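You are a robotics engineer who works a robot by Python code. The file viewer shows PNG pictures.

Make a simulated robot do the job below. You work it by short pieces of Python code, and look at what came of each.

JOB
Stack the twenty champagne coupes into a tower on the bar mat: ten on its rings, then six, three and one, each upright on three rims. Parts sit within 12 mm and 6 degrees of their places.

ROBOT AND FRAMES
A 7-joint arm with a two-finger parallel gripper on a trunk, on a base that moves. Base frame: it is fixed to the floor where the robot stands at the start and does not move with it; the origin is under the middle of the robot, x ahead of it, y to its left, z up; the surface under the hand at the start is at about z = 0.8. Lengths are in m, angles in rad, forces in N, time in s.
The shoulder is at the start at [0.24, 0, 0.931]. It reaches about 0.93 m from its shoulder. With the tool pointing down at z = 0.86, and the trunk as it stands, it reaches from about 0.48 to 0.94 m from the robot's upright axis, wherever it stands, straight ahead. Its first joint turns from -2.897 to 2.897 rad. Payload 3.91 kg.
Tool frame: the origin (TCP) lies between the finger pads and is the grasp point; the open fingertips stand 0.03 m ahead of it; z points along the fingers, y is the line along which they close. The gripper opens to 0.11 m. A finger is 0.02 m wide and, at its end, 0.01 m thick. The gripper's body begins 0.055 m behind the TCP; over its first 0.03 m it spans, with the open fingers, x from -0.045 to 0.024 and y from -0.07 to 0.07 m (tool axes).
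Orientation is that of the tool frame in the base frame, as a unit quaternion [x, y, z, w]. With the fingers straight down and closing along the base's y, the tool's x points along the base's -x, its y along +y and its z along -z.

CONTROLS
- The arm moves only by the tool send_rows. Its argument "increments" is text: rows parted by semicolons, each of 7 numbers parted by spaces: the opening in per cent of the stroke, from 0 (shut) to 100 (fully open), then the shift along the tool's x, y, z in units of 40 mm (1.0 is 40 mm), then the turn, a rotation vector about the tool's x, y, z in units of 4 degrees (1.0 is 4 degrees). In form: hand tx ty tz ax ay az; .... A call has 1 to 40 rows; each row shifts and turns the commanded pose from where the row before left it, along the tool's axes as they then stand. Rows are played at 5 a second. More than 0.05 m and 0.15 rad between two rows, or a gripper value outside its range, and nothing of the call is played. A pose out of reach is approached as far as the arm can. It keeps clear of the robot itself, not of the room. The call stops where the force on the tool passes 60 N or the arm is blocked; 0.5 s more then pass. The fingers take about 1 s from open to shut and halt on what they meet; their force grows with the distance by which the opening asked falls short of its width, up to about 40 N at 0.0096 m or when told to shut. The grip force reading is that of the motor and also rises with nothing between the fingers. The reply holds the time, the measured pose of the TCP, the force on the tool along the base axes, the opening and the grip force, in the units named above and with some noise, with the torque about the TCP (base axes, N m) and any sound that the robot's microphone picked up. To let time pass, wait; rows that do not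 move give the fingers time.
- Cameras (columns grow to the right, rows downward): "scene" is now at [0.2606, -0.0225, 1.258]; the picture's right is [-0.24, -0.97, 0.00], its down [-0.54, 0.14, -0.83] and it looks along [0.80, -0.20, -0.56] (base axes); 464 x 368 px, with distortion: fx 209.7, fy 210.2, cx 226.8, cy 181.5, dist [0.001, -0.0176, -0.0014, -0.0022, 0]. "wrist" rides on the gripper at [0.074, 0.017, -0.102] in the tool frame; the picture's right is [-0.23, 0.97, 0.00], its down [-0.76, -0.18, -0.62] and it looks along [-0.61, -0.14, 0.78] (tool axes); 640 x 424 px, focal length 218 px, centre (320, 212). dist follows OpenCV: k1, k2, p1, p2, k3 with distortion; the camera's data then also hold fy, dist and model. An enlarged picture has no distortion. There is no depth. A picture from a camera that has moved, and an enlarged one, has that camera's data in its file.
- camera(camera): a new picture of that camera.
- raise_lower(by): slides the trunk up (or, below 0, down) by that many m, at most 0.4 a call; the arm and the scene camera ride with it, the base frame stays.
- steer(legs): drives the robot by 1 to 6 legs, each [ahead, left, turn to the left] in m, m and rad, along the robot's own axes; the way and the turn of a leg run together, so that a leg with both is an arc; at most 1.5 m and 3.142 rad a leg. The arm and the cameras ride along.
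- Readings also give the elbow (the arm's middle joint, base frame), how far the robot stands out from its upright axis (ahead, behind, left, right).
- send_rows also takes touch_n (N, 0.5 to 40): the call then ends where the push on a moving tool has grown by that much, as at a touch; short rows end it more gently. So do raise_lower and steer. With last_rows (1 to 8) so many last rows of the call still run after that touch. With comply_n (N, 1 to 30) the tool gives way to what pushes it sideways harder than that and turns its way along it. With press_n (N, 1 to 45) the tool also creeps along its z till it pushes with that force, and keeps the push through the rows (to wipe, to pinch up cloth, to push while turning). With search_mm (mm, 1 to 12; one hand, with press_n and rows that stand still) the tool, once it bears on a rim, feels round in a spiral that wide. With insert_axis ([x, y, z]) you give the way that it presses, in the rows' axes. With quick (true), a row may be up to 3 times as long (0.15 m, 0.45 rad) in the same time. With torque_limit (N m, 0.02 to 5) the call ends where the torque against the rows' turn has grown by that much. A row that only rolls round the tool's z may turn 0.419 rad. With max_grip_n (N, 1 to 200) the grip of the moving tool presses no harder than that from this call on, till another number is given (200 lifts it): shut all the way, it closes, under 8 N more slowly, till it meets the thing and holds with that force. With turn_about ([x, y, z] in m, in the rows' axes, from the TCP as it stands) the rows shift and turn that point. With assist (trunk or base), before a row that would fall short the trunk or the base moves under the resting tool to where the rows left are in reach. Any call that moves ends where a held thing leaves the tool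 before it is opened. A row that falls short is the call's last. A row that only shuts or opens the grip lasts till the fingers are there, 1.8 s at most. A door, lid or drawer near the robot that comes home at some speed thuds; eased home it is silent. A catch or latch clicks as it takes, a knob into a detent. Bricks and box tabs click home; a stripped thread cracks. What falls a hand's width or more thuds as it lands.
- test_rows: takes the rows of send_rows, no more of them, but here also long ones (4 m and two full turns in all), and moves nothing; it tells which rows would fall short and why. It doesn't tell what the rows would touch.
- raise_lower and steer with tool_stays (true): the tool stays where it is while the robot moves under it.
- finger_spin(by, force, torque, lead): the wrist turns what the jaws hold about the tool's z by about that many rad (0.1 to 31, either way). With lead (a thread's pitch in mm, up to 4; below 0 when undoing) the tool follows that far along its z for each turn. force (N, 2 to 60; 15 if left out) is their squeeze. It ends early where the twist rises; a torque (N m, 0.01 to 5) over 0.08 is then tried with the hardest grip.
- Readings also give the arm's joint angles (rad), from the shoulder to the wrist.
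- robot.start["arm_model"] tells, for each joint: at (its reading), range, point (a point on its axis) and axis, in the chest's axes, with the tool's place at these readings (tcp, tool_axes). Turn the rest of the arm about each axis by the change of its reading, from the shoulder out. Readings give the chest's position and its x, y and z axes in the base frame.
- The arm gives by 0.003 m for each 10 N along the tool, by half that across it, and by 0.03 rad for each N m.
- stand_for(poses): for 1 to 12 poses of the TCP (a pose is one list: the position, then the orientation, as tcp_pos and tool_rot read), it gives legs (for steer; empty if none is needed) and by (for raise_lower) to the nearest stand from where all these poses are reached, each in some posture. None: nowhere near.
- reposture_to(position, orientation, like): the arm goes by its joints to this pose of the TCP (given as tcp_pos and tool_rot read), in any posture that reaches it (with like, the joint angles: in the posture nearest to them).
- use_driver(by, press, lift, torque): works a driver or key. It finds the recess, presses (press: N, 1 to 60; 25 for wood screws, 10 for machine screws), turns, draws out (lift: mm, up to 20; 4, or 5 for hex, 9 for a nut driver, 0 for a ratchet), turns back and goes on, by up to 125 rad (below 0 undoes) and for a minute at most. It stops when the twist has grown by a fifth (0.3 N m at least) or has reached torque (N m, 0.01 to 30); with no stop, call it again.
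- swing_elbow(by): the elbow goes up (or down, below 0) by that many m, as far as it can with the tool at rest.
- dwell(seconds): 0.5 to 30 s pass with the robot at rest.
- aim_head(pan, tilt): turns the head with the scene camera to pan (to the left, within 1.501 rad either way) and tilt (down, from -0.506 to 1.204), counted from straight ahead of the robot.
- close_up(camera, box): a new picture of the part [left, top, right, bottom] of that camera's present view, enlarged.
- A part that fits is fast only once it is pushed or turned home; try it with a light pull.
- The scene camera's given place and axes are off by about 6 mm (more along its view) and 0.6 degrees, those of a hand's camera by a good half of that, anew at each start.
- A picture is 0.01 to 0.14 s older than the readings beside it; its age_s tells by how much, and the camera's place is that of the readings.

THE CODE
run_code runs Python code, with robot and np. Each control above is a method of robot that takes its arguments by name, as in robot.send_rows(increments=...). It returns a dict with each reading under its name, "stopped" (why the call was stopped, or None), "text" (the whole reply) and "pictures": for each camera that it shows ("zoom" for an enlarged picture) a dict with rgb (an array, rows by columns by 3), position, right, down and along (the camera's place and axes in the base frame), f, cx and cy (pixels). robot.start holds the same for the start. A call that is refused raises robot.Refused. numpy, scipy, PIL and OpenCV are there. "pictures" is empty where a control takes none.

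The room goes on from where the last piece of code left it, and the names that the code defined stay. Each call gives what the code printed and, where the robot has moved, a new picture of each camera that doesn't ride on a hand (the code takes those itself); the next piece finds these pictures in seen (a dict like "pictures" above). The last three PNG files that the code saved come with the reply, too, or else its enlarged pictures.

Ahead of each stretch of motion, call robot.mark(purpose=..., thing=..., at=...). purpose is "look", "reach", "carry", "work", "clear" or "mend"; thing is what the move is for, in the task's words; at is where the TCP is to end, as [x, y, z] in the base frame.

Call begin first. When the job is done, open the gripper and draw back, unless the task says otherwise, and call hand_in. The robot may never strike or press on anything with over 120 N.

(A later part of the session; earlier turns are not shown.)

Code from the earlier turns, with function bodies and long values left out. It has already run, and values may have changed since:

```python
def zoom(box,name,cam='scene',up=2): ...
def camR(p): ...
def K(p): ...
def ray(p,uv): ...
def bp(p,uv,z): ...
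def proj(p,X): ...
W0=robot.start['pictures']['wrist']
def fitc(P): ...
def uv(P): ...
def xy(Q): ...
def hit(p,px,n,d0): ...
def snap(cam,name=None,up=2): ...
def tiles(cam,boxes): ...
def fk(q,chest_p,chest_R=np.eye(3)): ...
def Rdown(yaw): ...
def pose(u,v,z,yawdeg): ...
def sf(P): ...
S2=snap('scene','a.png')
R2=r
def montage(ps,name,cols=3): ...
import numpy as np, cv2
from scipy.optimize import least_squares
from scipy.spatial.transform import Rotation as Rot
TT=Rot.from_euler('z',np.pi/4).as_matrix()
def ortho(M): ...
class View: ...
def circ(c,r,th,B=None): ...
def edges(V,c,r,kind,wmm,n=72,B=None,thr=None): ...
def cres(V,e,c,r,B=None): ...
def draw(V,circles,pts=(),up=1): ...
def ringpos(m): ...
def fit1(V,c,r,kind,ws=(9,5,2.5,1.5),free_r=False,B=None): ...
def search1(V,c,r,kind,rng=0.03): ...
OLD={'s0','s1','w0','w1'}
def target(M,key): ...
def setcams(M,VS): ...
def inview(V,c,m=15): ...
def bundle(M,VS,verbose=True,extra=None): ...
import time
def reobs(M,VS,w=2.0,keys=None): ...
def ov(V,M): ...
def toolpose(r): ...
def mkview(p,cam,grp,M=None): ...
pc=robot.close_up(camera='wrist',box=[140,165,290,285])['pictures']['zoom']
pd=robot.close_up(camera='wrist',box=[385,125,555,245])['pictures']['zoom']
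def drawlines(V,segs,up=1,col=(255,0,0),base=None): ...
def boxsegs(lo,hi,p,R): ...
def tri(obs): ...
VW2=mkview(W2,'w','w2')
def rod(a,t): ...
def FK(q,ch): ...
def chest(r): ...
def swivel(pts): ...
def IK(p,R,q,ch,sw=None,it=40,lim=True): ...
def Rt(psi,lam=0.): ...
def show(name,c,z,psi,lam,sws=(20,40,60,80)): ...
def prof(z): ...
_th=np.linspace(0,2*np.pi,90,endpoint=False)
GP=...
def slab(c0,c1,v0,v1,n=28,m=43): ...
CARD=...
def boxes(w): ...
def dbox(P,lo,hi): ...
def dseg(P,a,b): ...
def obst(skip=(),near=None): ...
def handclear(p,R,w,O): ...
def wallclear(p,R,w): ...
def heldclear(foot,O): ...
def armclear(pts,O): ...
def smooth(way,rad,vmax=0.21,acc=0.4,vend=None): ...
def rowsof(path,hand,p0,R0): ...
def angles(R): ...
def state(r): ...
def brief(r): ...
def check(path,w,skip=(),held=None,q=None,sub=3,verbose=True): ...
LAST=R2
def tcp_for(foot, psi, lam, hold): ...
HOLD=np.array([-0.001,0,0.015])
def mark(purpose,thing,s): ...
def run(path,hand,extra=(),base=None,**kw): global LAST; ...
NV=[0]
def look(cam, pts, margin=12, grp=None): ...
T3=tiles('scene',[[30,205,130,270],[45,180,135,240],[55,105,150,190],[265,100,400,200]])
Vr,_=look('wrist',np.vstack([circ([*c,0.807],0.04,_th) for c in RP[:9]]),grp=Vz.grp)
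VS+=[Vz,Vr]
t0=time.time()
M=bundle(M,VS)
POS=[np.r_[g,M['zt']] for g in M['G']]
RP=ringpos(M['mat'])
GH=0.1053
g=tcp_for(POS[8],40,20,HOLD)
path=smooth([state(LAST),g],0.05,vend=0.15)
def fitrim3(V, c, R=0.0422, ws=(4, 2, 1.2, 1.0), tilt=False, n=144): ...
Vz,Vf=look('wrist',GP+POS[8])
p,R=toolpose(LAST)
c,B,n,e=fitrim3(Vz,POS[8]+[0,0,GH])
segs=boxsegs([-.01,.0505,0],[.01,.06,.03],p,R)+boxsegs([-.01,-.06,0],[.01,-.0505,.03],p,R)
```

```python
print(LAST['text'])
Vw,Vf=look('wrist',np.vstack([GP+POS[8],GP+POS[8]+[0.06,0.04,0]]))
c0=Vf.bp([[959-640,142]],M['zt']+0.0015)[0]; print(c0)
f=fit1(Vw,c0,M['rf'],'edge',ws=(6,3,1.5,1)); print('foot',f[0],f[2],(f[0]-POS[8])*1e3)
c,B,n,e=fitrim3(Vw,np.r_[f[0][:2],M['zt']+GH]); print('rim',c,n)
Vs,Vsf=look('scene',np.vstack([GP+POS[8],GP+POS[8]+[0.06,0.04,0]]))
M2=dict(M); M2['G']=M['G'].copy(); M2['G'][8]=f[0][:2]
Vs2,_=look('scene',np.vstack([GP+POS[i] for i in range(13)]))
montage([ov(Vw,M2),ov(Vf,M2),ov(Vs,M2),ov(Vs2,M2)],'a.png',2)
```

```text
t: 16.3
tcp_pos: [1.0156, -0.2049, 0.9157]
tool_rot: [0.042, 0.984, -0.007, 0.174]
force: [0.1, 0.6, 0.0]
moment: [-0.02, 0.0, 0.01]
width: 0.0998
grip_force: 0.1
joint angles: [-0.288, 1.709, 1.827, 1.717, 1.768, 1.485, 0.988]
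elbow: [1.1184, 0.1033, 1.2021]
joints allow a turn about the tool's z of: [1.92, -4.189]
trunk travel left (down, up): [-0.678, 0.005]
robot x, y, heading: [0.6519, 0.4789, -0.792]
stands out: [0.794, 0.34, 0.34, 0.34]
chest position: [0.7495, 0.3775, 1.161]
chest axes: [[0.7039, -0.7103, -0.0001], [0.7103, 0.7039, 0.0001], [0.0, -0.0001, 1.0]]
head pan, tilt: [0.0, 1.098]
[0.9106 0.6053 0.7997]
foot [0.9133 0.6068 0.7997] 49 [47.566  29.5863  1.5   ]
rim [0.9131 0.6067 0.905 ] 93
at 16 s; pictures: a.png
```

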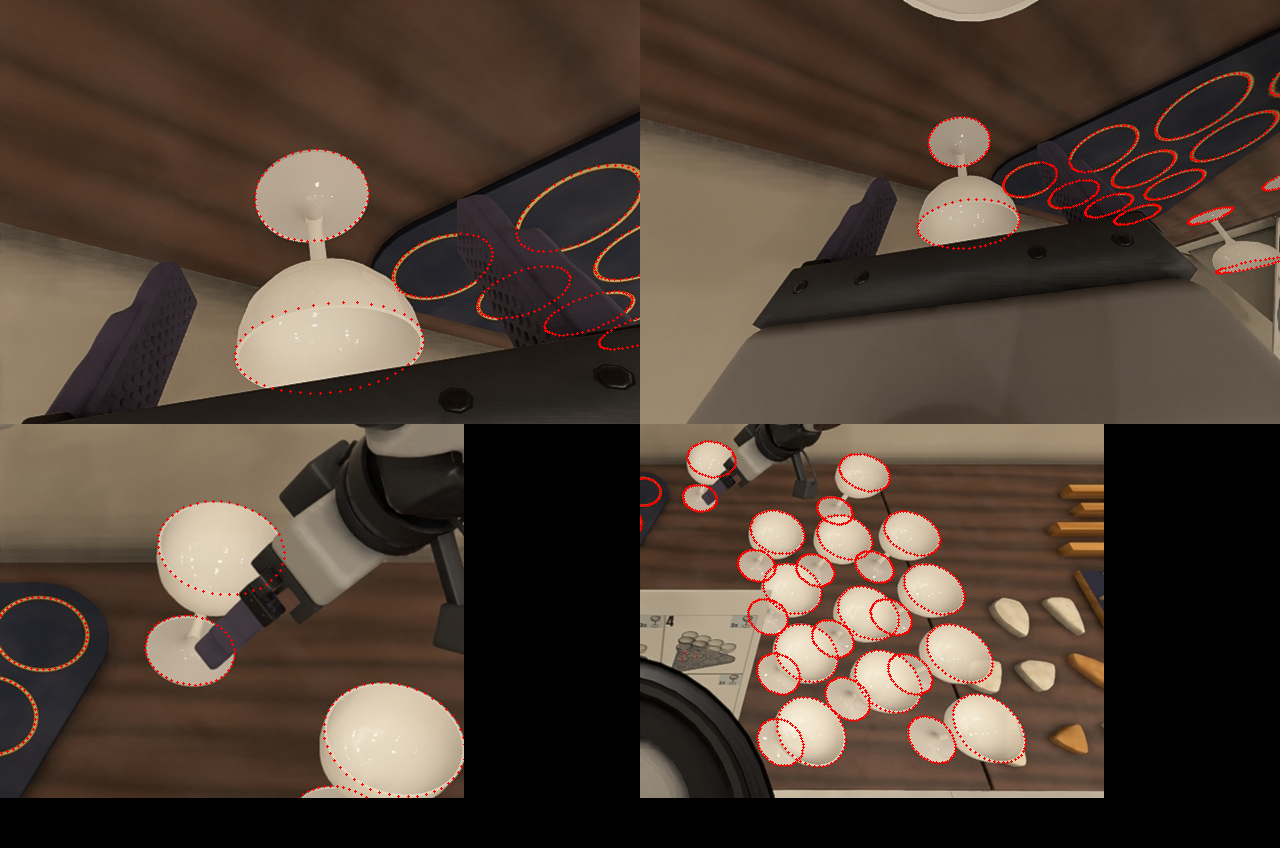

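```python
POS[8]=np.r_[0.9132,0.6067,M['zt']]
p,R=toolpose(LAST)
Vs,_=look('scene',np.array([p+R@np.array(x) for x in [(0,0,.05),(.12,0,-.15),(-.08,0,-.3),(.08,0,-.3),(-.08,0,0)]]))
segs=sum([boxsegs(lo,hi,p,R) for lo,hi in boxes(0.1)],[])
montage([drawlines(Vs,segs,2),drawlines(Vs,[],2)],'a.png',2)
g=tcp_for(POS[8],40,20,HOLD)
path=smooth([state(LAST),g],0.05,vend=0.15)
res,_,_=check(path,0.1); print(res[:,1])
```

```text
rows 5 hand-glass 0.0065@2.7 hand-card 0.1787@0.3 wall 0.0315@5.0 held-glass 1.0000@0.3 held-card 1.0000@0.3 | arm-card 0.051 arm-glass 0.146 sw end 74 err 0.0000 q [-0.33  1.7   1.83  1.61  1.77  1.45  1.13]
[0.0167 0.0152 0.0139 0.0111 0.0091 0.0075 0.0068 0.0065 0.0066 0.0068 0.0072 0.0076 0.0077 0.0079 0.008 ]
at 16 s; pictures: a.png
```

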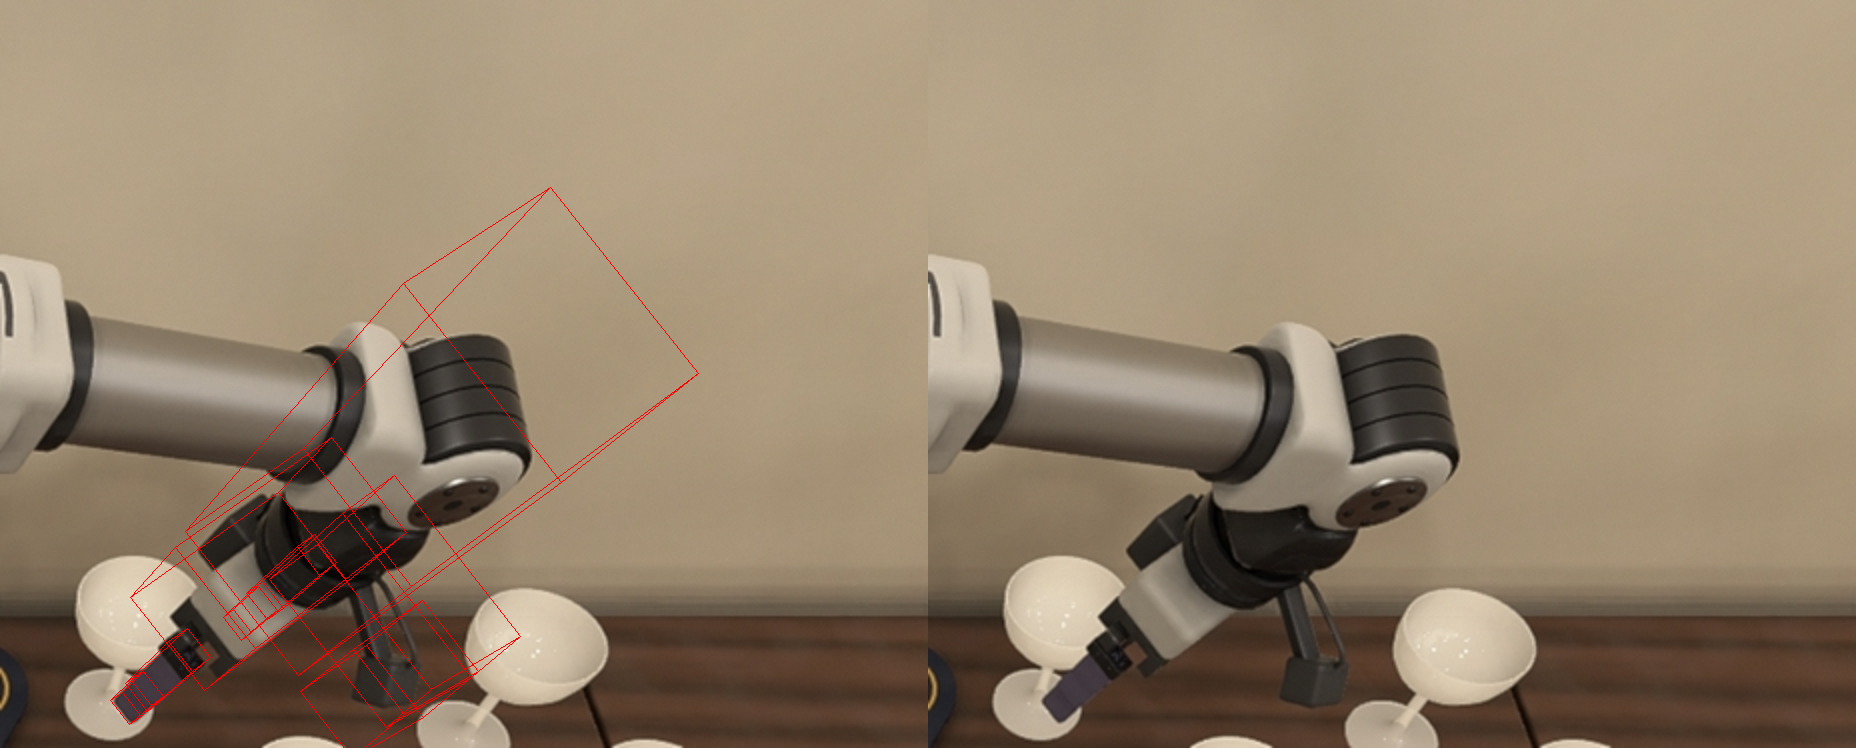

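```python
CMD=[np.array([0.8630,0.5733,0.9157])-np.array([0.17,0.69,-0.69])*1e-3,Rt(39.9,19.96)]
LOG=[]
def run(path,hand,extra=(),**kw):
    global LAST,CMD
    rows=rowsof(path,hand,*CMD)+list(extra)
    assert len(rows)<=40,len(rows)
    r=robot.send_rows(increments=';'.join(rows),**kw); LAST=r; brief(r)
    CMD=[path[-1][:3].copy(),Rt(*path[-1][3:])]
    off=(state(r)-path[-1])*[1e3,1e3,1e3,1,1]; off[3]=(off[3]+180)%360-180; LOG.append((path[-1],off))
    print('   measured - commanded (mm, deg)',np.round(off,2))
    if r['stopped']: CMD=list(toolpose(r))
    return r
def cmdstate(near=None):
    s=np.r_[CMD[0],angles(CMD[1])[:2]]
    if LOG: s[3]+=360*np.round((LOG[-1][0][3]-s[3])/360)
    return s
mark('mend','champagne coupe 1',g)
path=smooth([cmdstate(),g],0.05,vend=0.15)
r=run(path,91)
Vz,Vf=look('wrist',GP+POS[8])
p,R=toolpose(LAST); c,B,n,e=fitrim3(Vz,POS[8]+[0,0,GH]); print('rim',c,(c-POS[8]-[0,0,GH])*1e3,n,'in tool',R.T@(c-p)*1e3)
segs=boxsegs([-.01,.0505,0],[.01,.06,.03],p,R)+boxsegs([-.01,-.06,0],[.01,-.0505,.03],p,R)
montage([drawlines(Vz,segs,1,base=draw(Vz,[(c,0.0422),(POS[8]+[0,0,.0015],.0335)],e['px'])),Vf.rgb],'a.png',2)
```

```text
t 17.7 tcp [0.9079 0.6025 0.9169] psi,lam,roll [40.12 20.05  0.05] w 0.0998 grip 0.1 F [-0.6, -0.7, 0.1] | q [-0.32  1.7   1.84  1.61  1.77  1.44  1.12] elbow [0.714 0.876 1.2  ] sw 74 chest z 1.161 arm-card 0.051  {"joints allow a turn about the tool's z of": [1.745, -4.363]}
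   measured - commanded (mm, deg) [-0.63 -0.34 -0.35  0.12  0.05]
rim [0.9118 0.607  0.9042] [-1.3684  0.2882  0.7342] 140 in tool [-1.2053  0.9385 13.9289]
at 18 s; pictures: scene, a.png
```

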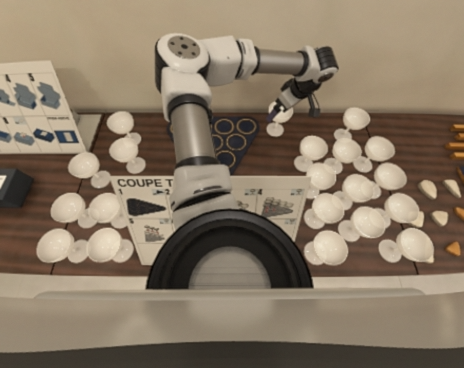

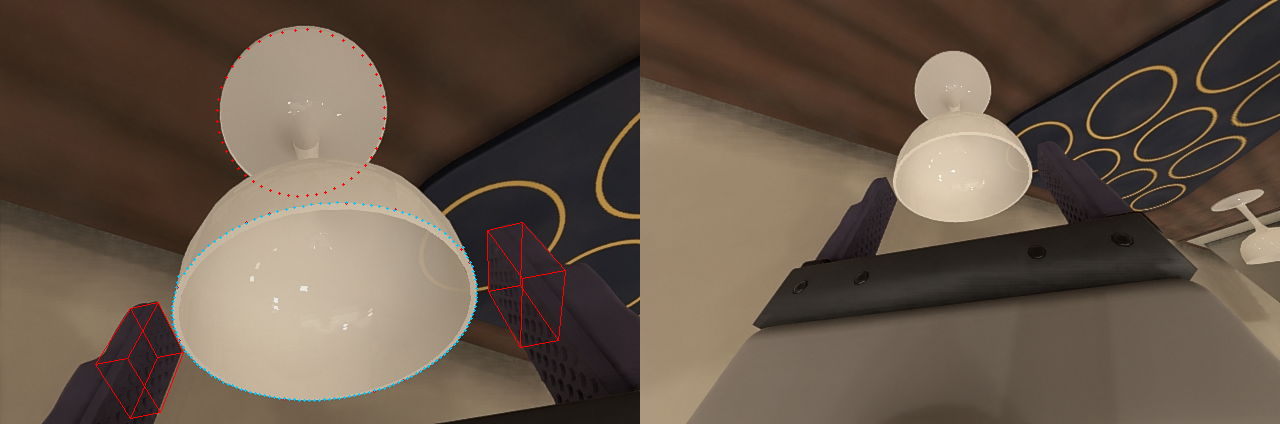

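```python
RR=0.0422; RF=0.0335
def fitglass(V,c,B=None,ws=(4,2,1.2,1.0),foot=True):
    # pose of one coupe (rim centre, axes) from its rim and its foot
    c=np.array(c,float); B=np.eye(3) if B is None else B.copy(); dz=np.array([0,0,-(GH-0.0015)])
    for w in ws:
        e=edges(V,c,RR,'edge',w,n=144,B=B,thr=0.8); ef=edges(V,c+B@dz,RF,'edge',w*1.5,n=96,B=B,thr=0.8) if foot else None
        if e is None: return None
        def f(x):
            Bn=Rot.from_rotvec([x[3]*0.01,x[4]*0.01,0]).as_matrix()@B; cn=c+x[:3]*1e-3
            return np.r_[cres(V,e,cn,RR,Bn),cres(V,ef,cn+Bn@dz,RF,Bn) if ef else [],x[3:]*0.02]
        s=least_squares(f,np.zeros(5),loss='cauchy',f_scale=w/5); c=c+s.x[:3]*1e-3; B=Rot.from_rotvec([s.x[3]*0.01,s.x[4]*0.01,0]).as_matrix()@B
    k=len(e['th']); ok=np.abs(s.fun[:-2])<0.4
    return dict(c=c,B=B,foot=c-B[:,2]*GH,n=(int(ok[:k].sum()),int(ok[k:].sum())),tilt=np.degrees(np.arccos(min(1,B[2,2]))),pts=np.vstack([e['px']]+([ef['px']] if ef else [])))
def gcirc(F): return [(F['c'],RR,F['B']),(F['foot']+F['B'][:,2]*0.0015,RF,F['B'])]
def inhand(hold,ax=None,quiet=False,extra=None):
    p,R=toolpose(LAST); c=p+R@hold
    pts=GP+c-[0,0,GH]
    Vz,Vf=look('wrist',pts if extra is None else np.vstack([pts,extra]),margin=10)
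    B=None
    if ax is not None:
        a=R@ax; B=Rot.from_rotvec(np.cross([0,0,1],a)).as_matrix()
    F=fitglass(Vz,c,B); F['hold']=R.T@(F['c']-p); F['ax']=R.T@F['B'][:,2]; F['V']=Vz; F['Vf']=Vf
    if not quiet: print('   in hand: rim in tool mm',np.round(F['hold']*1e3,2),'tilt %.2f'%F['tilt'],np.round(np.degrees(F['B'][:2,2]),2),'rim',F['c'],'foot',F['foot'],F['n'])
    return F
F0=inhand(HOLD)
mark('reach','champagne coupe 1',g)
r=robot.send_rows(increments='0 0 0 0 0 0 0',max_grip_n=10); LAST=r; brief(r)
F=inhand(HOLD)
montage([draw(F['V'],gcirc(F),F['pts']),F['Vf'].rgb],'a.png',2)
```

```text
in hand: rim in tool mm [-1.14  0.94 13.82] tilt 0.13 [0.09 0.09] rim [0.9118 0.6069 0.9043] foot [0.9116 0.6068 0.799 ] (141, 68)
t 19.5 tcp [0.9081 0.6026 0.9169] psi,lam,roll [40.1  20.06 -0.06] w 0.0839 grip 6.5 F [0.2, 0.4, 0.3] | q [-0.32  1.7   1.84  1.61  1.77  1.44  1.12] elbow [0.714 0.876 1.2  ] sw 74 chest z 1.161 arm-card 0.051  {'mean force': [-0.04, 0.01, 0.06], "joints allow a turn about the tool's z of": [1.745, -4.363]}
   in hand: rim in tool mm [-0.95 -0.01 13.73] tilt 0.12 [0.1  0.06] rim [0.9124 0.6062 0.9043] foot [0.9122 0.6061 0.799 ] (142, 67)
at 20 s; pictures: scene, a.png
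```

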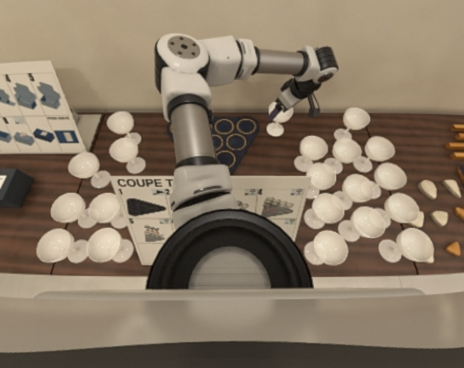

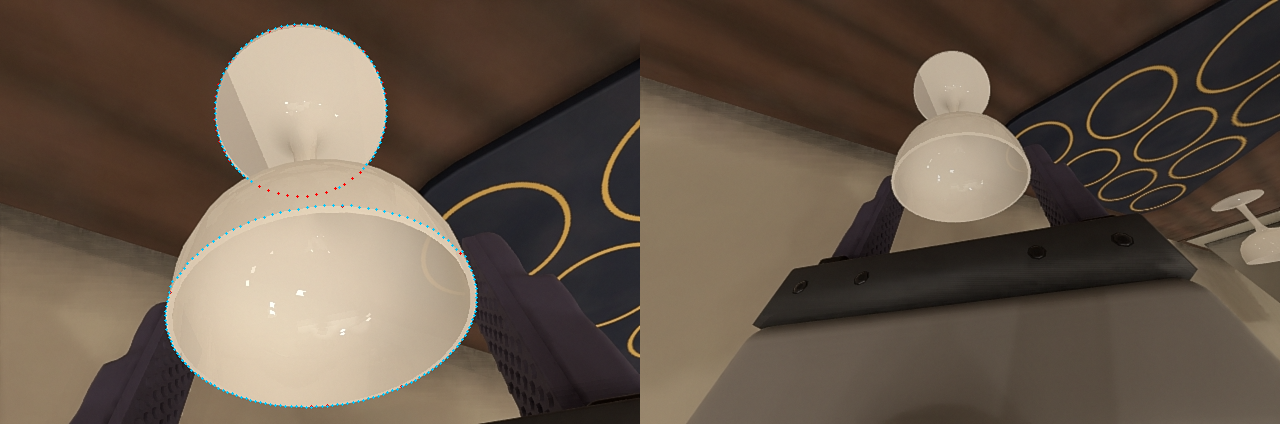

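```python
ZT=0.799; HM=0.0068; PITCH=0.0895
def lattice(n,pitch=PITCH,mat=None):
    cu,cv,ang,_=M['mat'] if mat is None else mat; out=[]
    for row in range(n):
        for k in range(n-row): out.append([((n-1)/3-row)*pitch*np.sqrt(3)/2,((n-1-row)/2-k)*pitch])
    c,s=np.cos(ang),np.sin(ang); return np.array(out)@np.array([[c,s],[-s,c]])+[cu,cv]
SLOT=[np.r_[c,ZT+HM+(4-n)*GH] for n in(4,3,2,1) for c in lattice(n)]
NOM=[np.r_[c,ZT+HM+(4-n)*GH] for n in(4,3,2,1) for c in lattice(n,M['mat'][3])]
print(np.array(SLOT)); print(np.round(np.linalg.norm(np.array(SLOT)-np.array(NOM),axis=1)*1e3,1))
for i in range(20): POS[i][2]=ZT
hold=F['hold']; s0=cmdstate(); t=tcp_for(SLOT[0],45,20,hold); up=np.array([0,0,1.,0,0])
path=smooth([s0,s0+up*0.055,t+up*0.05,t+up*0.012],0.04,vend=0.25)
check(path,0.084,skip=(8,),held=hold)
mark('carry','champagne coupe 1',t)
r=run(path,0,extra=['0 0 0 0 0 0 0']*2)
F=inhand(hold,F['ax'],extra=circ([*RP[0],0.806],0.04,_th))
def ringfit(V,i):
    f=fit1(V,[*RP[i],ZT+0.007],M['rr'],'ring',ws=(5,2.5,1.5))
    return None if f is None else (np.round((f[0][:2]-RP[i])*1e3,1),f[2])
print([ringfit(F['V'],i) for i in (0,1,4)])
montage([draw(F['V'],gcirc(F)+[target(M,('ring',i)) for i in range(10)],F['pts']),F['Vf'].rgb],'a.png',2)
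```

```text
[[0.9251 0.9847 0.8058]
 [0.9261 0.8952 0.8058]
 [0.9272 0.8057 0.8058]
 [0.9282 0.7162 0.8058]
 [0.8481 0.9391 0.8058]
 [0.8492 0.8496 0.8058]
 [0.8502 0.7601 0.8058]
 [0.7711 0.8935 0.8058]
 [0.7722 0.804  0.8058]
 [0.6941 0.8478 0.8058]
 [0.8998 0.9397 0.9111]
 [0.9008 0.8502 0.9111]
 [0.9018 0.7607 0.9111]
 [0.8228 0.8941 0.9111]
 [0.8238 0.8046 0.9111]
 [0.7458 0.8484 0.9111]
 [0.8745 0.8946 1.0164]
 [0.8755 0.8052 1.0164]
 [0.7975 0.849  1.0164]
 [0.8492 0.8496 1.1217]]
[3.8 2.2 2.2 3.8 2.2 0.  2.2 2.2 2.2 3.8 2.6 1.3 2.6 1.3 1.3 2.6 1.3 1.3 1.3 0. ]
rows 15 hand-glass 0.0599@0.3 hand-card 0.1996@4.3 wall 0.0217@14.0 held-glass 0.0800@0.3 held-card 0.0800@0.3 | arm-card 0.054 arm-glass 0.163 sw end 72 err 0.0000 q [-1.08  1.76  1.82  1.7   1.77  1.25  1.67]
t 23.0 tcp [0.9221 0.9799 0.9343] psi,lam,roll [45.09 19.92 -0.13] w 0.0839 grip 6.5 F [0.6, -0.5, -1.1] | q [-1.08  1.74  1.82  1.7   1.79  1.25  1.66] elbow [0.561 1.097 1.218] sw 73 chest z 1.164 arm-card 0.082  {'mean force': [0.06, 0.02, -1.54], "joints allow a turn about the tool's z of": [1.222, -5.236]}
   measured - commanded (mm, deg) [ 0.91 -0.88 -1.38  0.09 -0.08]
   in hand: rim in tool mm [-0.4   1.44 10.69] tilt 0.16 [0.09 0.13] rim [0.9239 0.9838 0.9244] foot [0.9237 0.9835 0.8191] (143, 56)
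[(array([-2. , -0.8]), np.int64(37)), (array([-1.2, -1.2]), np.int64(32)), None]
at 23 s; pictures: scene, a.png
```

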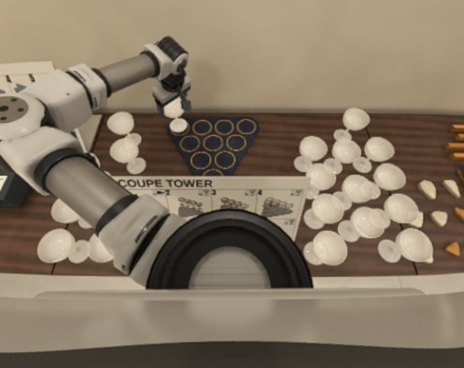

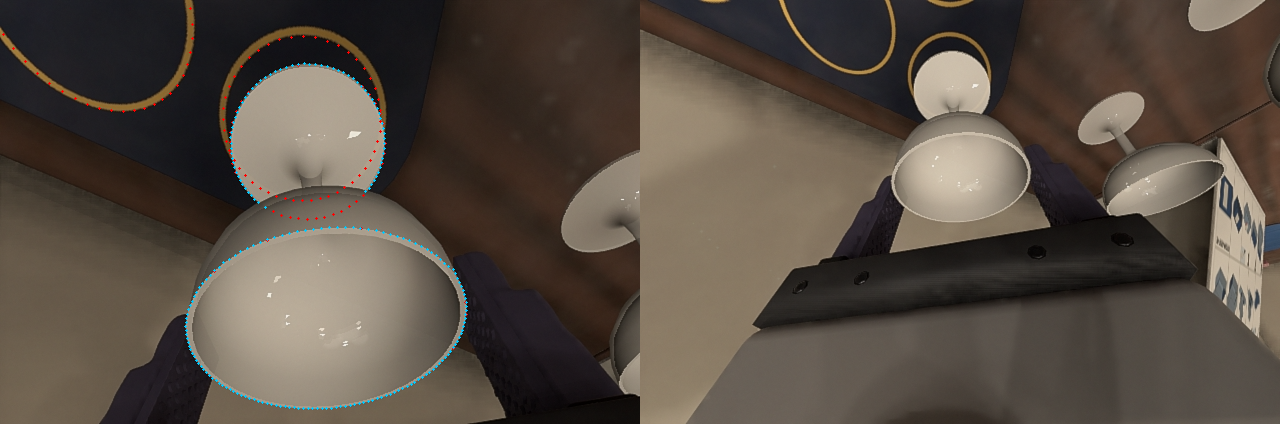

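```python
def mount(V,r):
    p,R=toolpose(r); return R.T@(V.o0-p)*1e3, np.degrees(Rot.from_matrix(R.T@V.R0).as_rotvec())
print(mount(View(W0,'w','x'),robot.start)); print(mount(VW2,R2)); print(mount(F['V'],LAST)); print(F0['V'].o0)
for k in range(2):
    x=robot.camera(camera='wrist')['pictures']['wrist']; V=View(x,'w','x'); print(V.o0,mount(V,LAST),x['age_s'])
x=robot.test_rows(increments='0 0 0 0 0 0 0'); print(x['text'])
print(LAST['text'])
print(seen['scene']['position'],S2['position'])
```

```text
(array([  72.7,   17.7, -101.5]), array([-27.4016, -34.5416,  98.788 ]))
(array([  72.9862,   16.68  , -100.5   ]), array([-27.4155, -34.5604,  98.7755]))
(array([  74.3265,   18.0059, -102.3973]), array([-27.4373, -34.6071,  98.8115]))
[0.8183 0.5489 0.9852]
[0.8352 0.9185 1.0052] (array([  74.3265,   18.0059, -102.3973]), array([-27.4373, -34.6071,  98.8115])) 0.045
[0.8352 0.9185 1.0052] (array([  74.3265,   18.0059, -102.3973]), array([-27.4373, -34.6071,  98.8115])) 0.045
every row is in reach
t: 23.0
tcp_pos: [1.3449, 0.0409, 0.9343]
tool_rot: [-0.001, 0.985, -0.001, 0.173]
force: [0.6, -0.5, -1.1]
mean force: [0.06, 0.02, -1.54]
moment: [-0.02, 0.02, -0.01]
width: 0.0839
grip_force: 6.5
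joint angles: [-1.082, 1.744, 1.82, 1.705, 1.787, 1.25, 1.663]
elbow: [1.1721, 0.3788, 1.218]
joints allow a turn about the tool's z of: [1.222, -5.236]
trunk travel left (down, up): [-0.678, 0.005]
robot x, y, heading: [0.6519, 0.4789, -0.792]
stands out: [0.848, 0.34, 0.373, 0.34]
chest position: [0.7496, 0.3781, 1.164]
chest axes: [[0.704, -0.7102, -0.0001], [0.7102, 0.704, 0.0], [0.0001, 0.0, 1.0]]
head pan, tilt: [0.0, 1.098]
[0.8175 0.3096 1.4499] [0.8176 0.3096 1.4486]
at 23 s; pictures: scene
```

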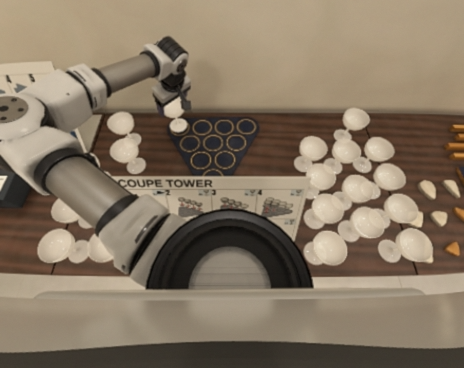

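```python
lib4=r'''
MT=np.array([0.0738,0.0171,-0.1017]); MR=Rot.from_rotvec(np.radians([-27.41,-34.555,98.785])).as_matrix()
def camtool(V):
    R=V.R0@MR.T; return V.o0-R@MT,R
def now():
    return camtool(View(robot.camera(camera='wrist')['pictures']['wrist'],'w','x'))
def zbase(M,l): return M['zt']+(M['hb']+(l-1)*M['H'] if l>0 else 0)
def target(M,key):
    k,i=key
    if k=='rim': return np.r_[M['G'][i],zbase(M,M['lvl'][i])+M['H']],M['R']
    if k=='foot': return np.r_[M['G'][i],zbase(M,M['lvl'][i])+0.0015],M['rf']
    if k=='ring': return np.r_[ringpos(M['mat'])[i],M['zt']+M['hm']],M['rr']
def bundle(M,VS,verbose=True,gsd=(.0004,.0006)):
    VS=[V for V in VS if V.obs]; groups=sorted({V.grp for V in VS}); ng=len(M['G'])
    for g in groups: M['gd'].setdefault(g,np.zeros(6))
    vi=[];ci=[];th=[];px=[];N=[];sc=[]
    for a,V in enumerate(VS):
        for (k,i),e in V.obs.items():
            n=len(e['th']); vi+=[a]*n; ci+=[{'rim':0,'foot':ng,'ring':2*ng}[k]+i]*n; th.append(e['th']); px.append(e['px']); N.append(e['N']); sc+=[e['sc']]*n
    vi,ci,sc=map(np.array,(vi,ci,sc)); th=np.concatenate(th); px=np.vstack(px); N=np.vstack(N); U=np.c_[np.cos(th),np.sin(th),0*th]
    R0=np.array([V.R0 for V in VS]); o0=np.array([V.o0 for V in VS]); fv=np.array([V.f for V in VS])[vi]; cc=np.array([[V.cx,V.cy] for V in VS])[vi]
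    isw=np.array([V.cam=='w' for V in VS]); old=np.array([V.grp in OLD for V in VS]); gi=np.array([groups.index(V.grp) for V in VS]); lvl=np.array(M['lvl'])
    x0=np.r_[M['zt'],M['H'],M['R'],M['rf'],M['rr'],M['hm'],M['hb'],M['mat'],M['cs'],M['cw'],M['odo'],M['G'].ravel(),np.concatenate([M['gd'][g] for g in groups])]; k0=29+2*ng
    def res(x):
        zt,H,R,rf,rr,hm,hb=x[:7]; G=x[29:k0].reshape(-1,2); gd=x[k0:].reshape(-1,6); zb=zt+np.where(lvl>0,hb+(lvl-1)*H,0)
        C=np.vstack([np.c_[G,zb+H],np.c_[G,zb+0.0015],np.c_[ringpos(x[7:11]),np.full(10,zt+hm)]]); rad=np.r_[np.full(ng,R),np.full(ng,rf),np.full(10,rr)]
        c=np.where(isw[:,None],x[17:23],x[11:17]); d=gd[gi]+old[:,None]*x[23:29]
        Rv=Rot.from_rotvec(d[:,3:]).as_matrix()@R0@Rot.from_rotvec(c[:,3:]).as_matrix(); ov_=o0+np.einsum('vij,vj->vi',R0,c[:,:3])+d[:,:3]
        Y=np.einsum('ni,nij->nj',C[ci]+U*rad[ci][:,None]-ov_[vi],Rv[vi]); z=((cc+fv[:,None]*Y[:,:2]/Y[:,2:]-px)*N).sum(1)/sc/0.3
        return np.r_[np.sign(z)*np.sqrt(np.log1p(z*z))*0.45,(zt-0.8)/0.01,(hb-0.0065)/0.002,x[11:17]/[.004,.004,.007,.008,.008,.008],x[17:23]/[.0025,.0025,.004,.005,.005,.005],x[23:29]/[.002,.002,.0002,.0002,.0002,.002],(x[29:k0]-x0[29:k0])/0.05,(gd/np.repeat(gsd,3)).ravel()]
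    x=x0.copy(); lam=1e-6
    for it in range(12):
        r0=res(x); J=np.stack([(res(x+1e-6*np.eye(len(x))[j])-r0)/1e-6 for j in range(len(x))],1); A=J.T@J; dx=-np.linalg.solve(A,J.T@r0)
        best=min((((res(x+a*dx)**2).sum(),a) for a in(0.3,1,2,3))); x=x+best[1]*dx
        if np.abs(dx).max()<2e-5: break
    Nw=dict(M); Nw.update(zt=x[0],H=x[1],R=x[2],rf=x[3],rr=x[4],hm=x[5],hb=x[6],mat=x[7:11],cs=x[11:17],cw=x[17:23],odo=x[23:29],G=x[29:k0].reshape(-1,2))
    Nw['gd']=dict(M['gd']); Nw['gd'].update({g:x[k0+6*k:k0+6*k+6] for k,g in enumerate(groups)}); setcams(Nw,VS)
    if verbose:
        print('cost',best[0]/2,len(r0),it,{k:np.round(Nw[k],4).tolist() for k in('zt','H','R','rf','rr','hm','hb','mat','cs','cw','odo')}); print(' sd',np.round(np.sqrt(np.diag(np.linalg.inv(A)))[:29]*1e3,2))
    return Nw
def addview(V,ids,w=3.0,rings=range(10),nmin=24):
    V.obs={}
    for key in [(k,i) for k in('rim','foot') for i in ids]+[('ring',i) for i in rings]:
        c,rr=target(M,key)
        if not inview(V,c,0): continue
        kind='ring' if key[0]=='ring' else 'edge'
        f=fit1(V,c,rr,kind,ws=(w,w/2,1.2))
        if f and f[2]>=nmin and np.linalg.norm(f[0]-c)<0.004: V.obs[key]=f[3]
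    return list(V.obs)
'''
open('lib4.py','w').write(lib4); exec(lib4)
M['hb']=0.0065; M['lvl']=[0]*20+[0]; M['G']=np.vstack([M['G'],POS[8][:2]])
print(addview(F0['V'],[20]),addview(F0['Vf'],[17]),addview(Vw,[20]))
Vx,_=look('wrist',np.vstack([circ([*RP[0],.806],.04,_th),circ([*RP[1],.806],.04,_th),circ([*RP[4],.806],.04,_th),GP+POS[17]]),grp=F['V'].grp)
print(addview(F['V'],[]),addview(Vx,[17,18]))
VS+=[F0['V'],F0['Vf'],Vw,F['V'],Vx]
t0=time.time(); M=bundle(M,VS); print(time.time()-t0)
for k,v in M['gd'].items(): print(k,np.round(v*1e3,2))
```

```text
[('rim', 20), ('foot', 20), ('ring', 3)] [('foot', 17), ('ring', 0), ('ring', 1), ('ring', 2), ('ring', 3), ('ring', 4), ('ring', 5), ('ring', 6), ('ring', 8)] [('rim', 20), ('foot', 20), ('ring', 3), ('ring', 6)]
[('ring', 0), ('ring', 1)] [('rim', 17), ('foot', 17), ('ring', 0), ('ring', 1)]
cost 1011.6869056927516 20379 5 {'zt': 0.8003, 'H': 0.105, 'R': 0.042, 'rf': 0.0333, 'rr': 0.035, 'hm': 0.0072, 'hb': 0.0065, 'mat': [0.8499, 0.8487, 0.0127, 0.0869], 'cs': [-0.001, -0.009, 0.0018, -0.0135, -0.0028, 0.0053], 'cw': [-0.0008, 0.005, 0.0018, 0.0009, 0.0007, -0.001], 'odo': [0.0012, -0.0008, -0.0, 0.0001, 0.0, -0.0005]}
 sd [0.95 0.09 0.03 0.03 0.03 0.06 2.   0.51 0.65 0.84 0.07 0.75 0.79 0.79 0.39 0.6  0.74 0.65 0.79 0.7  0.38 0.65 0.64 0.61 0.54 0.17 0.19 0.19 0.49]
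5.507304906845093
s0 [-0.18 -0.05 -0.4   0.6   0.78  0.44]
s1 [-0.03  0.3   0.05 -0.13 -0.55  0.4 ]
s2 [ 0.61 -0.01  0.49  0.06  0.48 -0.09]
w0 [-0.43 -0.13  0.36 -0.21  0.    0.08]
w1 [ 0.68 -0.15 -0.09  0.44  0.17 -0.97]
w2 [-0.26  0.01  0.06 -0.56  0.75  0.82]
w_1 [-0.6   0.3   0.69  0.65 -0.14 -0.16]
w_11 [ 0.73 -0.3  -1.22 -0.8  -0.16 -0.13]
w_4 [-0.31  0.52 -0.2   0.13  0.22  0.23]
w_9 [ 0.36  0.06  0.64  0.64 -0.39  0.22]
at 23 s; pictures: 113_zoom.png
```

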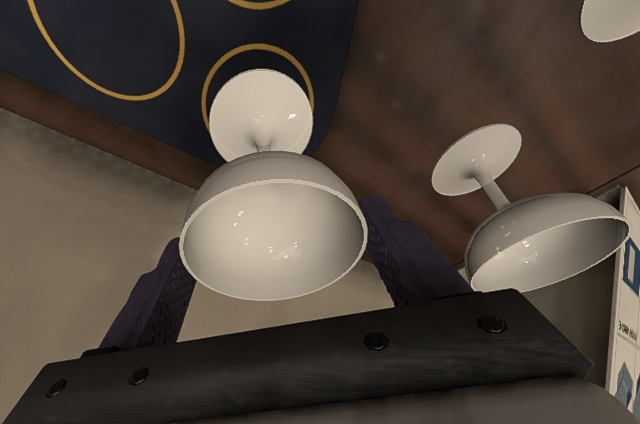

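```python
lib5=r'''
ZT=0.8; GH=0.105; RR=0.042; RF=0.0333
def statics(skip=()):
    L=[]
    for i in range(20):
        if i in skip: continue
        L.append((POS[i]+[0,0,GH],RR,'edge',('rim',i)))
        if POS[i][2]<0.85: L.append((POS[i]+[0,0,0.0015],RF,'edge',('foot',i)))
    for k in range(10):
        if not any(i not in skip and np.linalg.norm(POS[i]-np.r_[RP[k],ZT+HM])<0.02 for i in range(20)): L.append((np.r_[RP[k],ZT+0.0072],0.035,'ring',('ring',k)))
    return L
def handmask(V,px):
    # True where a pixel of a hand camera's picture is not covered by the gripper's body
    if V.cam!='w': return np.ones(len(px),bool)
    x=(px[:,0]-V.cx)/V.f*217.8+320; y=(px[:,1]-V.cy)/V.f*217.8+212
    return ~((x>112)&(x<560)&(y>266-(x-150)*0.155))
def hidden(V,X,bowls):
    # True where a bowl (as a ball cut at the rim) lies between the camera and X
    h=np.zeros(len(X),bool); D=X-V.o
    for c in bowls:
        for dz,r in((0,.043),(-.012,.0415),(-.024,.037),(-.036,.027)):
            t=(c[2]+dz-V.o[2])/D[:,2]; P=V.o+D*t[:,None]
            h|=(t>0)&(t<0.995)&(np.linalg.norm(P[:,:2]-c[:2],axis=1)<r)
    return h
def gather(V,c,r,kind,w,bowls):
    e=edges(V,c,r,kind,w,thr=12 if kind=='ring' else 1.5)
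    if e is None: return None
    k=handmask(V,e['px'])&~hidden(V,circ(c,r,e['th']),[b for b in bowls if np.linalg.norm(b-c)>0.01])
    if k.sum()<8: return None
    return dict(px=e['px'][k],th=e['th'][k],N=e['N'][k],s=e['s'][k],sc=e['sc'])
def localize(Vs,skip=(),heldc=None,maxd=0.42,quiet=False,only=None):
    d=np.zeros(6); cc=M['cw'] if Vs[0].cam=='w' else M['cs']; L=statics(skip)
    if only: L=[l for l in L if only(l)]
    bowls=[POS[i]+[0,0,GH] for i in range(20) if i not in skip]+([heldc] if heldc is not None else [])
    for w in(4,2.5,1.5):
        for V in Vs: V.set(cc,d)
        E=[(V,gather(V,c,r,kind,w,bowls),c,r,key) for V in Vs for c,r,kind,key in L if np.linalg.norm(c-V.o)<maxd and inview(V,c,-40)]
        E=[x for x in E if x[1] is not None]
        def f(x):
            for V in Vs: V.set(cc,x*1e-3)
            z=np.concatenate([cres(V,e,c,r)/max(w/5,0.5/e['sc']) for V,e,c,r,_ in E]+[np.zeros(1)])
            return np.r_[np.sign(z)*np.sqrt(np.log1p(z*z))*0.4,x/[.8,.8,.8,.8,.8,.8]]
        s=least_squares(f,d*1e3); d=s.x*1e-3
    for V in Vs: V.set(cc,d)
    if not quiet: print('   camera offset mm/mrad',np.round(d*1e3,2),'sd',np.round(np.sqrt(np.diag(np.linalg.inv(s.jac.T@s.jac)))[:3],2),'features',sorted({k for *_,k in E}))
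    return d,E
def zoomw(box,cam='wrist'): return mkview(robot.close_up(camera=cam,box=[int(b) for b in box])['pictures']['zoom'],cam[0],'x')
def survey(i,hold,ax=None,quiet=False):
    # pose of coupe i in or between the fingers, tied to the rings and coupes in the same picture
    Vz=zoomw([215,35,435,240]); Va=zoomw([60,0,380,250]); Vb=zoomw([280,0,600,250])
    p,R=camtool(Vz); B=None if ax is None else Rot.from_rotvec(np.cross([0,0,1],R@ax)).as_matrix()
    F=fitglass(Vz,p+R@hold,B); h=R.T@(F['c']-p); a=R.T@F['B'][:,2]; loc=Vz.R.T@(F['c']-Vz.o); Bl=Vz.R.T@F['B']
    d,E=localize([Vz,Va,Vb],skip=(i,),heldc=F['c'],quiet=quiet)
    F['c']=Vz.o+Vz.R@loc; F['B']=Vz.R@Bl; F['foot']=F['c']-F['B'][:,2]*GH; F.update(hold=h,ax=a,V=Vz,Vs=[Vz,Va,Vb],E=E,tcp=p+d[:3],d=d)
    print('   coupe: rim in tool mm',np.round(h*1e3,2),'tilt',np.round(np.degrees(F['B'][:2,2]),2),'rim',F['c'],'foot',F['foot'],F['n'],'| hand - commanded',np.round((F['tcp']-CMD[0])*1e3,2))
    return F
def showF(F,name='a.png'):
    montage([draw(V,gcirc(F)+[(c,r) for W,e,c,r,k in F['E'] if W is V],[q for W,e,c,r,k in F['E'] if W is V for q in e['px']]) for V in F['Vs']],name,3)
'''
open('lib5.py','w').write(lib5); exec(lib5)
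HM=0.0065; RP=ringpos(M['mat']); POS=[np.r_[g,ZT] for g in M['G'][:20]]; POS[8]=np.r_[M['G'][20],ZT]
SLOT=[np.r_[c,ZT+HM+(4-n)*GH] for n in(4,3,2,1) for c in lattice(n)]
NOM=[np.r_[c,ZT+HM+(4-n)*GH] for n in(4,3,2,1) for c in lattice(n,0.087)]
F=survey(8,hold,F['ax']); showF(F); print(SLOT[0])
```

```text
camera offset mm/mrad [ 0.85 -0.34 -1.66 -0.73 -0.17  0.11] sd [0.18 0.16 0.17] features [('foot', 17), ('rim', 17), ('ring', 0), ('ring', 1)]
   coupe: rim in tool mm [-2.37 -0.41 11.69] tilt [0.03 0.19] rim [0.9265 0.9837 0.923 ] foot [0.9265 0.9834 0.818 ] (143, 62) | hand - commanded [ 0.68 -1.11 -2.49]
[0.9257 0.984  0.8065]
at 23 s; pictures: a.png
```

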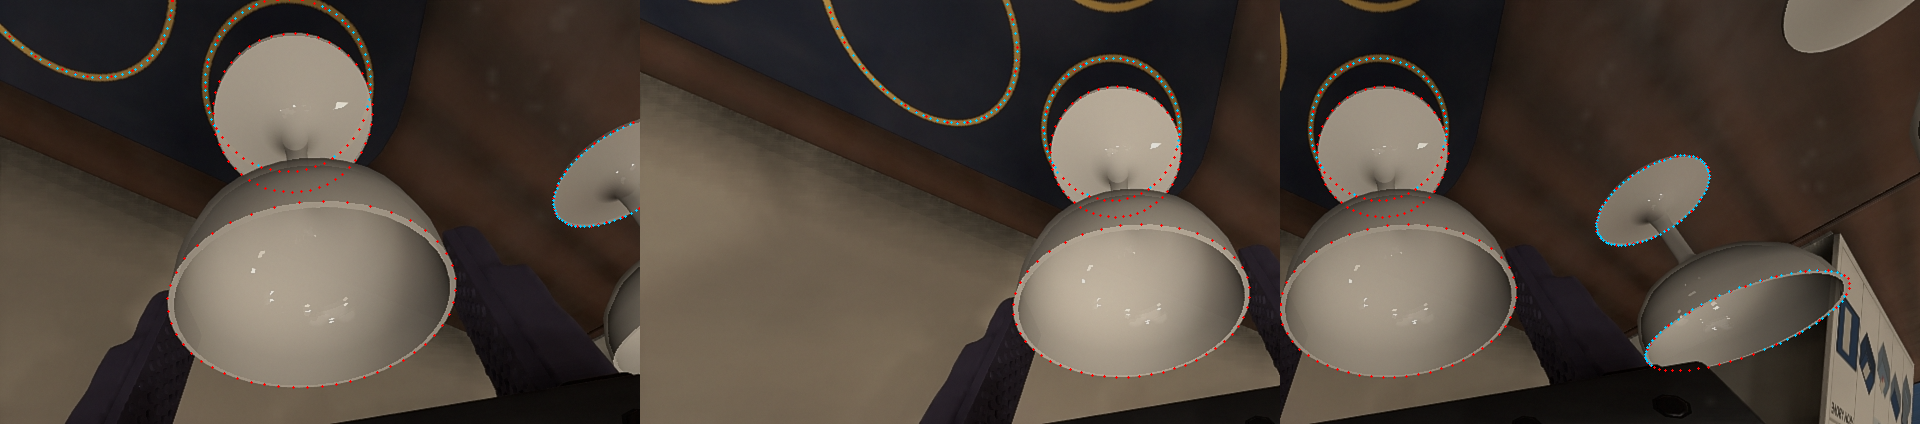

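```python
d=SLOT[0]-F['foot']; s0=cmdstate(); t=s0+np.r_[d,0,0]
path=smooth([s0,t],0.02,vmax=0.02,vend=0.03); print(len(path))
r=run(path,0,extra=['0 0 0 0 0 0 0']*3,touch_n=8)
F=survey(8,F['hold'],F['ax']); showF(F)
```

```text
5
t 24.6 tcp [0.9198 0.9792 0.9232] psi,lam,roll [45.09 19.92 -0.13] w 0.0839 grip 6.7 F [0.6, 0.2, -0.5] | q [-1.08  1.73  1.84  1.7   1.8   1.24  1.66] elbow [0.564 1.096 1.214] sw 73 chest z 1.164 arm-card 0.077  {'mean force': [0.03, 0.01, -1.17], "joints allow a turn about the tool's z of": [1.222, -5.236]}
   measured - commanded (mm, deg) [-0.54 -2.18 -1.    0.09 -0.08]
   camera offset mm/mrad [-0.13 -1.35 -0.9  -0.53  0.21 -0.27] sd [0.17 0.15 0.17] features [('foot', 17), ('foot', 18), ('rim', 17), ('ring', 0), ('ring', 1)]
   coupe: rim in tool mm [-2.37 -0.42 11.69] tilt [-0.06  0.11] rim [0.9258 0.9843 0.9118] foot [0.9259 0.9841 0.8068] (143, 64) | hand - commanded [ 0.69 -1.13 -2.19]
at 25 s; pictures: scene, a.png
```

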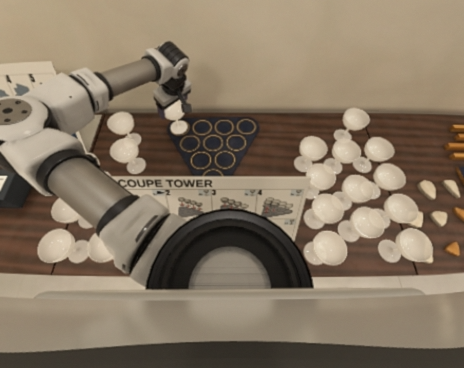

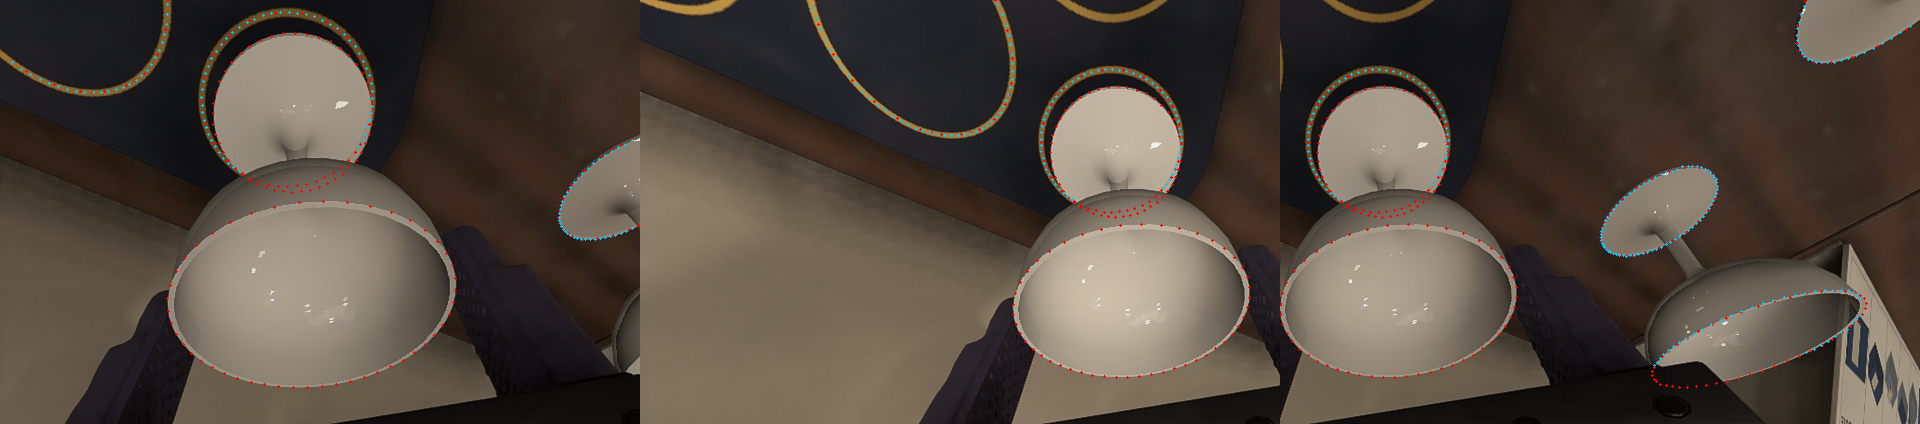

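```python
POS[8]=np.r_[(F['foot'][:2]+F['c'][:2])/2,ZT+0.007]; HM=0.007
SLOT=[np.r_[c,ZT+HM+(4-n)*GH] for n in(4,3,2,1) for c in lattice(n)]
NOM=[np.r_[c,ZT+HM+(4-n)*GH] for n in(4,3,2,1) for c in lattice(n,0.087)]
BIAS=F['tcp']-CMD[0]
out=[]
for pic in (pc,pd):
    V=View(pic,'w','x'); V.set(M['cw']); p,R=camtool(V)
    out.append(drawlines(V,boxsegs([-.01,.056,0],[.01,.065,.03],p,R)+boxsegs([-.01,-.065,0],[.01,-.056,.03],p,R),2))
montage(out,'a.png',2)
def pickclear(i,psi,lam,hold,w=0.098,gone=()):
    g=tcp_for(POS[i],psi,lam,hold); R=Rt(psi,lam); O=obst((i,)+tuple(gone),near=POS[i])
    return min(handclear(g[:3],R,w,O),0.05),min(handclear(g[:3]+[0,0,dz],R,w,CARD) for dz in(0,0.06,0.12)),wallclear(g[:3],R,w)
psis=np.arange(-30,151,10); print('   ',psis)
for i in list(range(8))+list(range(9,20)):
    print('%2d '%i,' '.join('%3d'%(1e3*pickclear(i,ps,0,[0,0,0.014])[0]) for ps in psis),'| card',' '.join('%3d'%(1e3*min(pickclear(i,ps,0,[0,0,0.014])[1],0.099)) for ps in psis[::3]))
```

```text
[-30 -20 -10   0  10  20  30  40  50  60  70  80  90 100 110 120 130 140 150]
 0   48  50  42  35  30  29  30  20  11   5   3   4   3   5  11  19  29  39  48 | card  22  23  42  55  36  28  22
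 1    5   5   5   8  14  15  16  15  11   5   0  -2  -2  -1   0   6  11   6   5 | card  31  34  20  28  49  28  20
 2    5   5   5   8  13  14  13  16  13   5   0  -2  -1  -1   1   7  11   6   5 | card  99  99  99  99  99  99  99
 3   22  22  23  28  36  42  33  23  14   5   0  -2  -2  -1   0   6  15  22  22 | card  99  99  99  99  99  99  99
 4   22  21  20  15  13  14  13  16  13   5   0  -2  -2  -1   0   6  15  21  22 | card  99  99  99  99  99  99  99
 5    6   6   6   9  12  13  12  14  13   5   0  -2  -1  -1   1   7  12   7   6 | card  99  99  99  99  99  99  99
 6    6   6   6   9  15  24  32  23  13   5   0  -2  -2  -1   0   6  12   7   6 | card  12  57  52  45  55  75  64
 7    6   2   2   2   2   7  15  24  17   9   2   0   0   0   1   7  15  13   6 | card  96  90  99  99  99  99  99
 9    6   2   2   2   2   7  12  19  29  33  29  27  28  27  29  32  22  13   6 | card  99  99  99  99  99  99  99
10   46  50  50  50  50  50  50  47  45  45  41  34  30  29  29  29  32  38  46 | card  99  99  99  99  99  99  99
11   16  10   6   6   6   7  12  19  13   5   0  -2  -2  -1   0   6  15  25  16 | card  99  99  99  99  99  99  99
12   35  27  19  14  12  13  12  14  13   5   0  -2  -2  -1   0   6  15  25  35 | card  99  99  99  99  99  99  99
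13   32  27  24  25  24  26  31  26  16   7   2   0   0   0   2   8  17  27  32 | card  99  99  99  99  99  93  99
14   23  27  24  25  24  26  31  39  29  19  10   3   0   0   0   1   6  14  23 | card  23   3   2  12  27  11  -7
15   10   4   2   2   2   4  11  19  16   7   2   0   0   0   2   8  17  18  10 | card  99  99  99  99  86  79  99
16   10   4   2   2   2   4  11  19  29  19  10   3   0   0   0   1   6  14  10 | card   8  21  18  10 -18 -11  18
17   33  43  50  50  50  50  50  50  48  38  29  22  17  16  17  16  19  25  33 | card  89  91  80  99  99  84  83
18   33  42  33  26  22  22  22  22  25  31  29  22  17  16  17  16  19  25  33 | card  99  98  83  86  99  99  99
19   50  42  33  26  22  22  22  22  25  31  33  32  33  32  35  40  48  50  50 | card  99  99  99  99  99  99  99
at 25 s; pictures: none, as the robot has not moved
```

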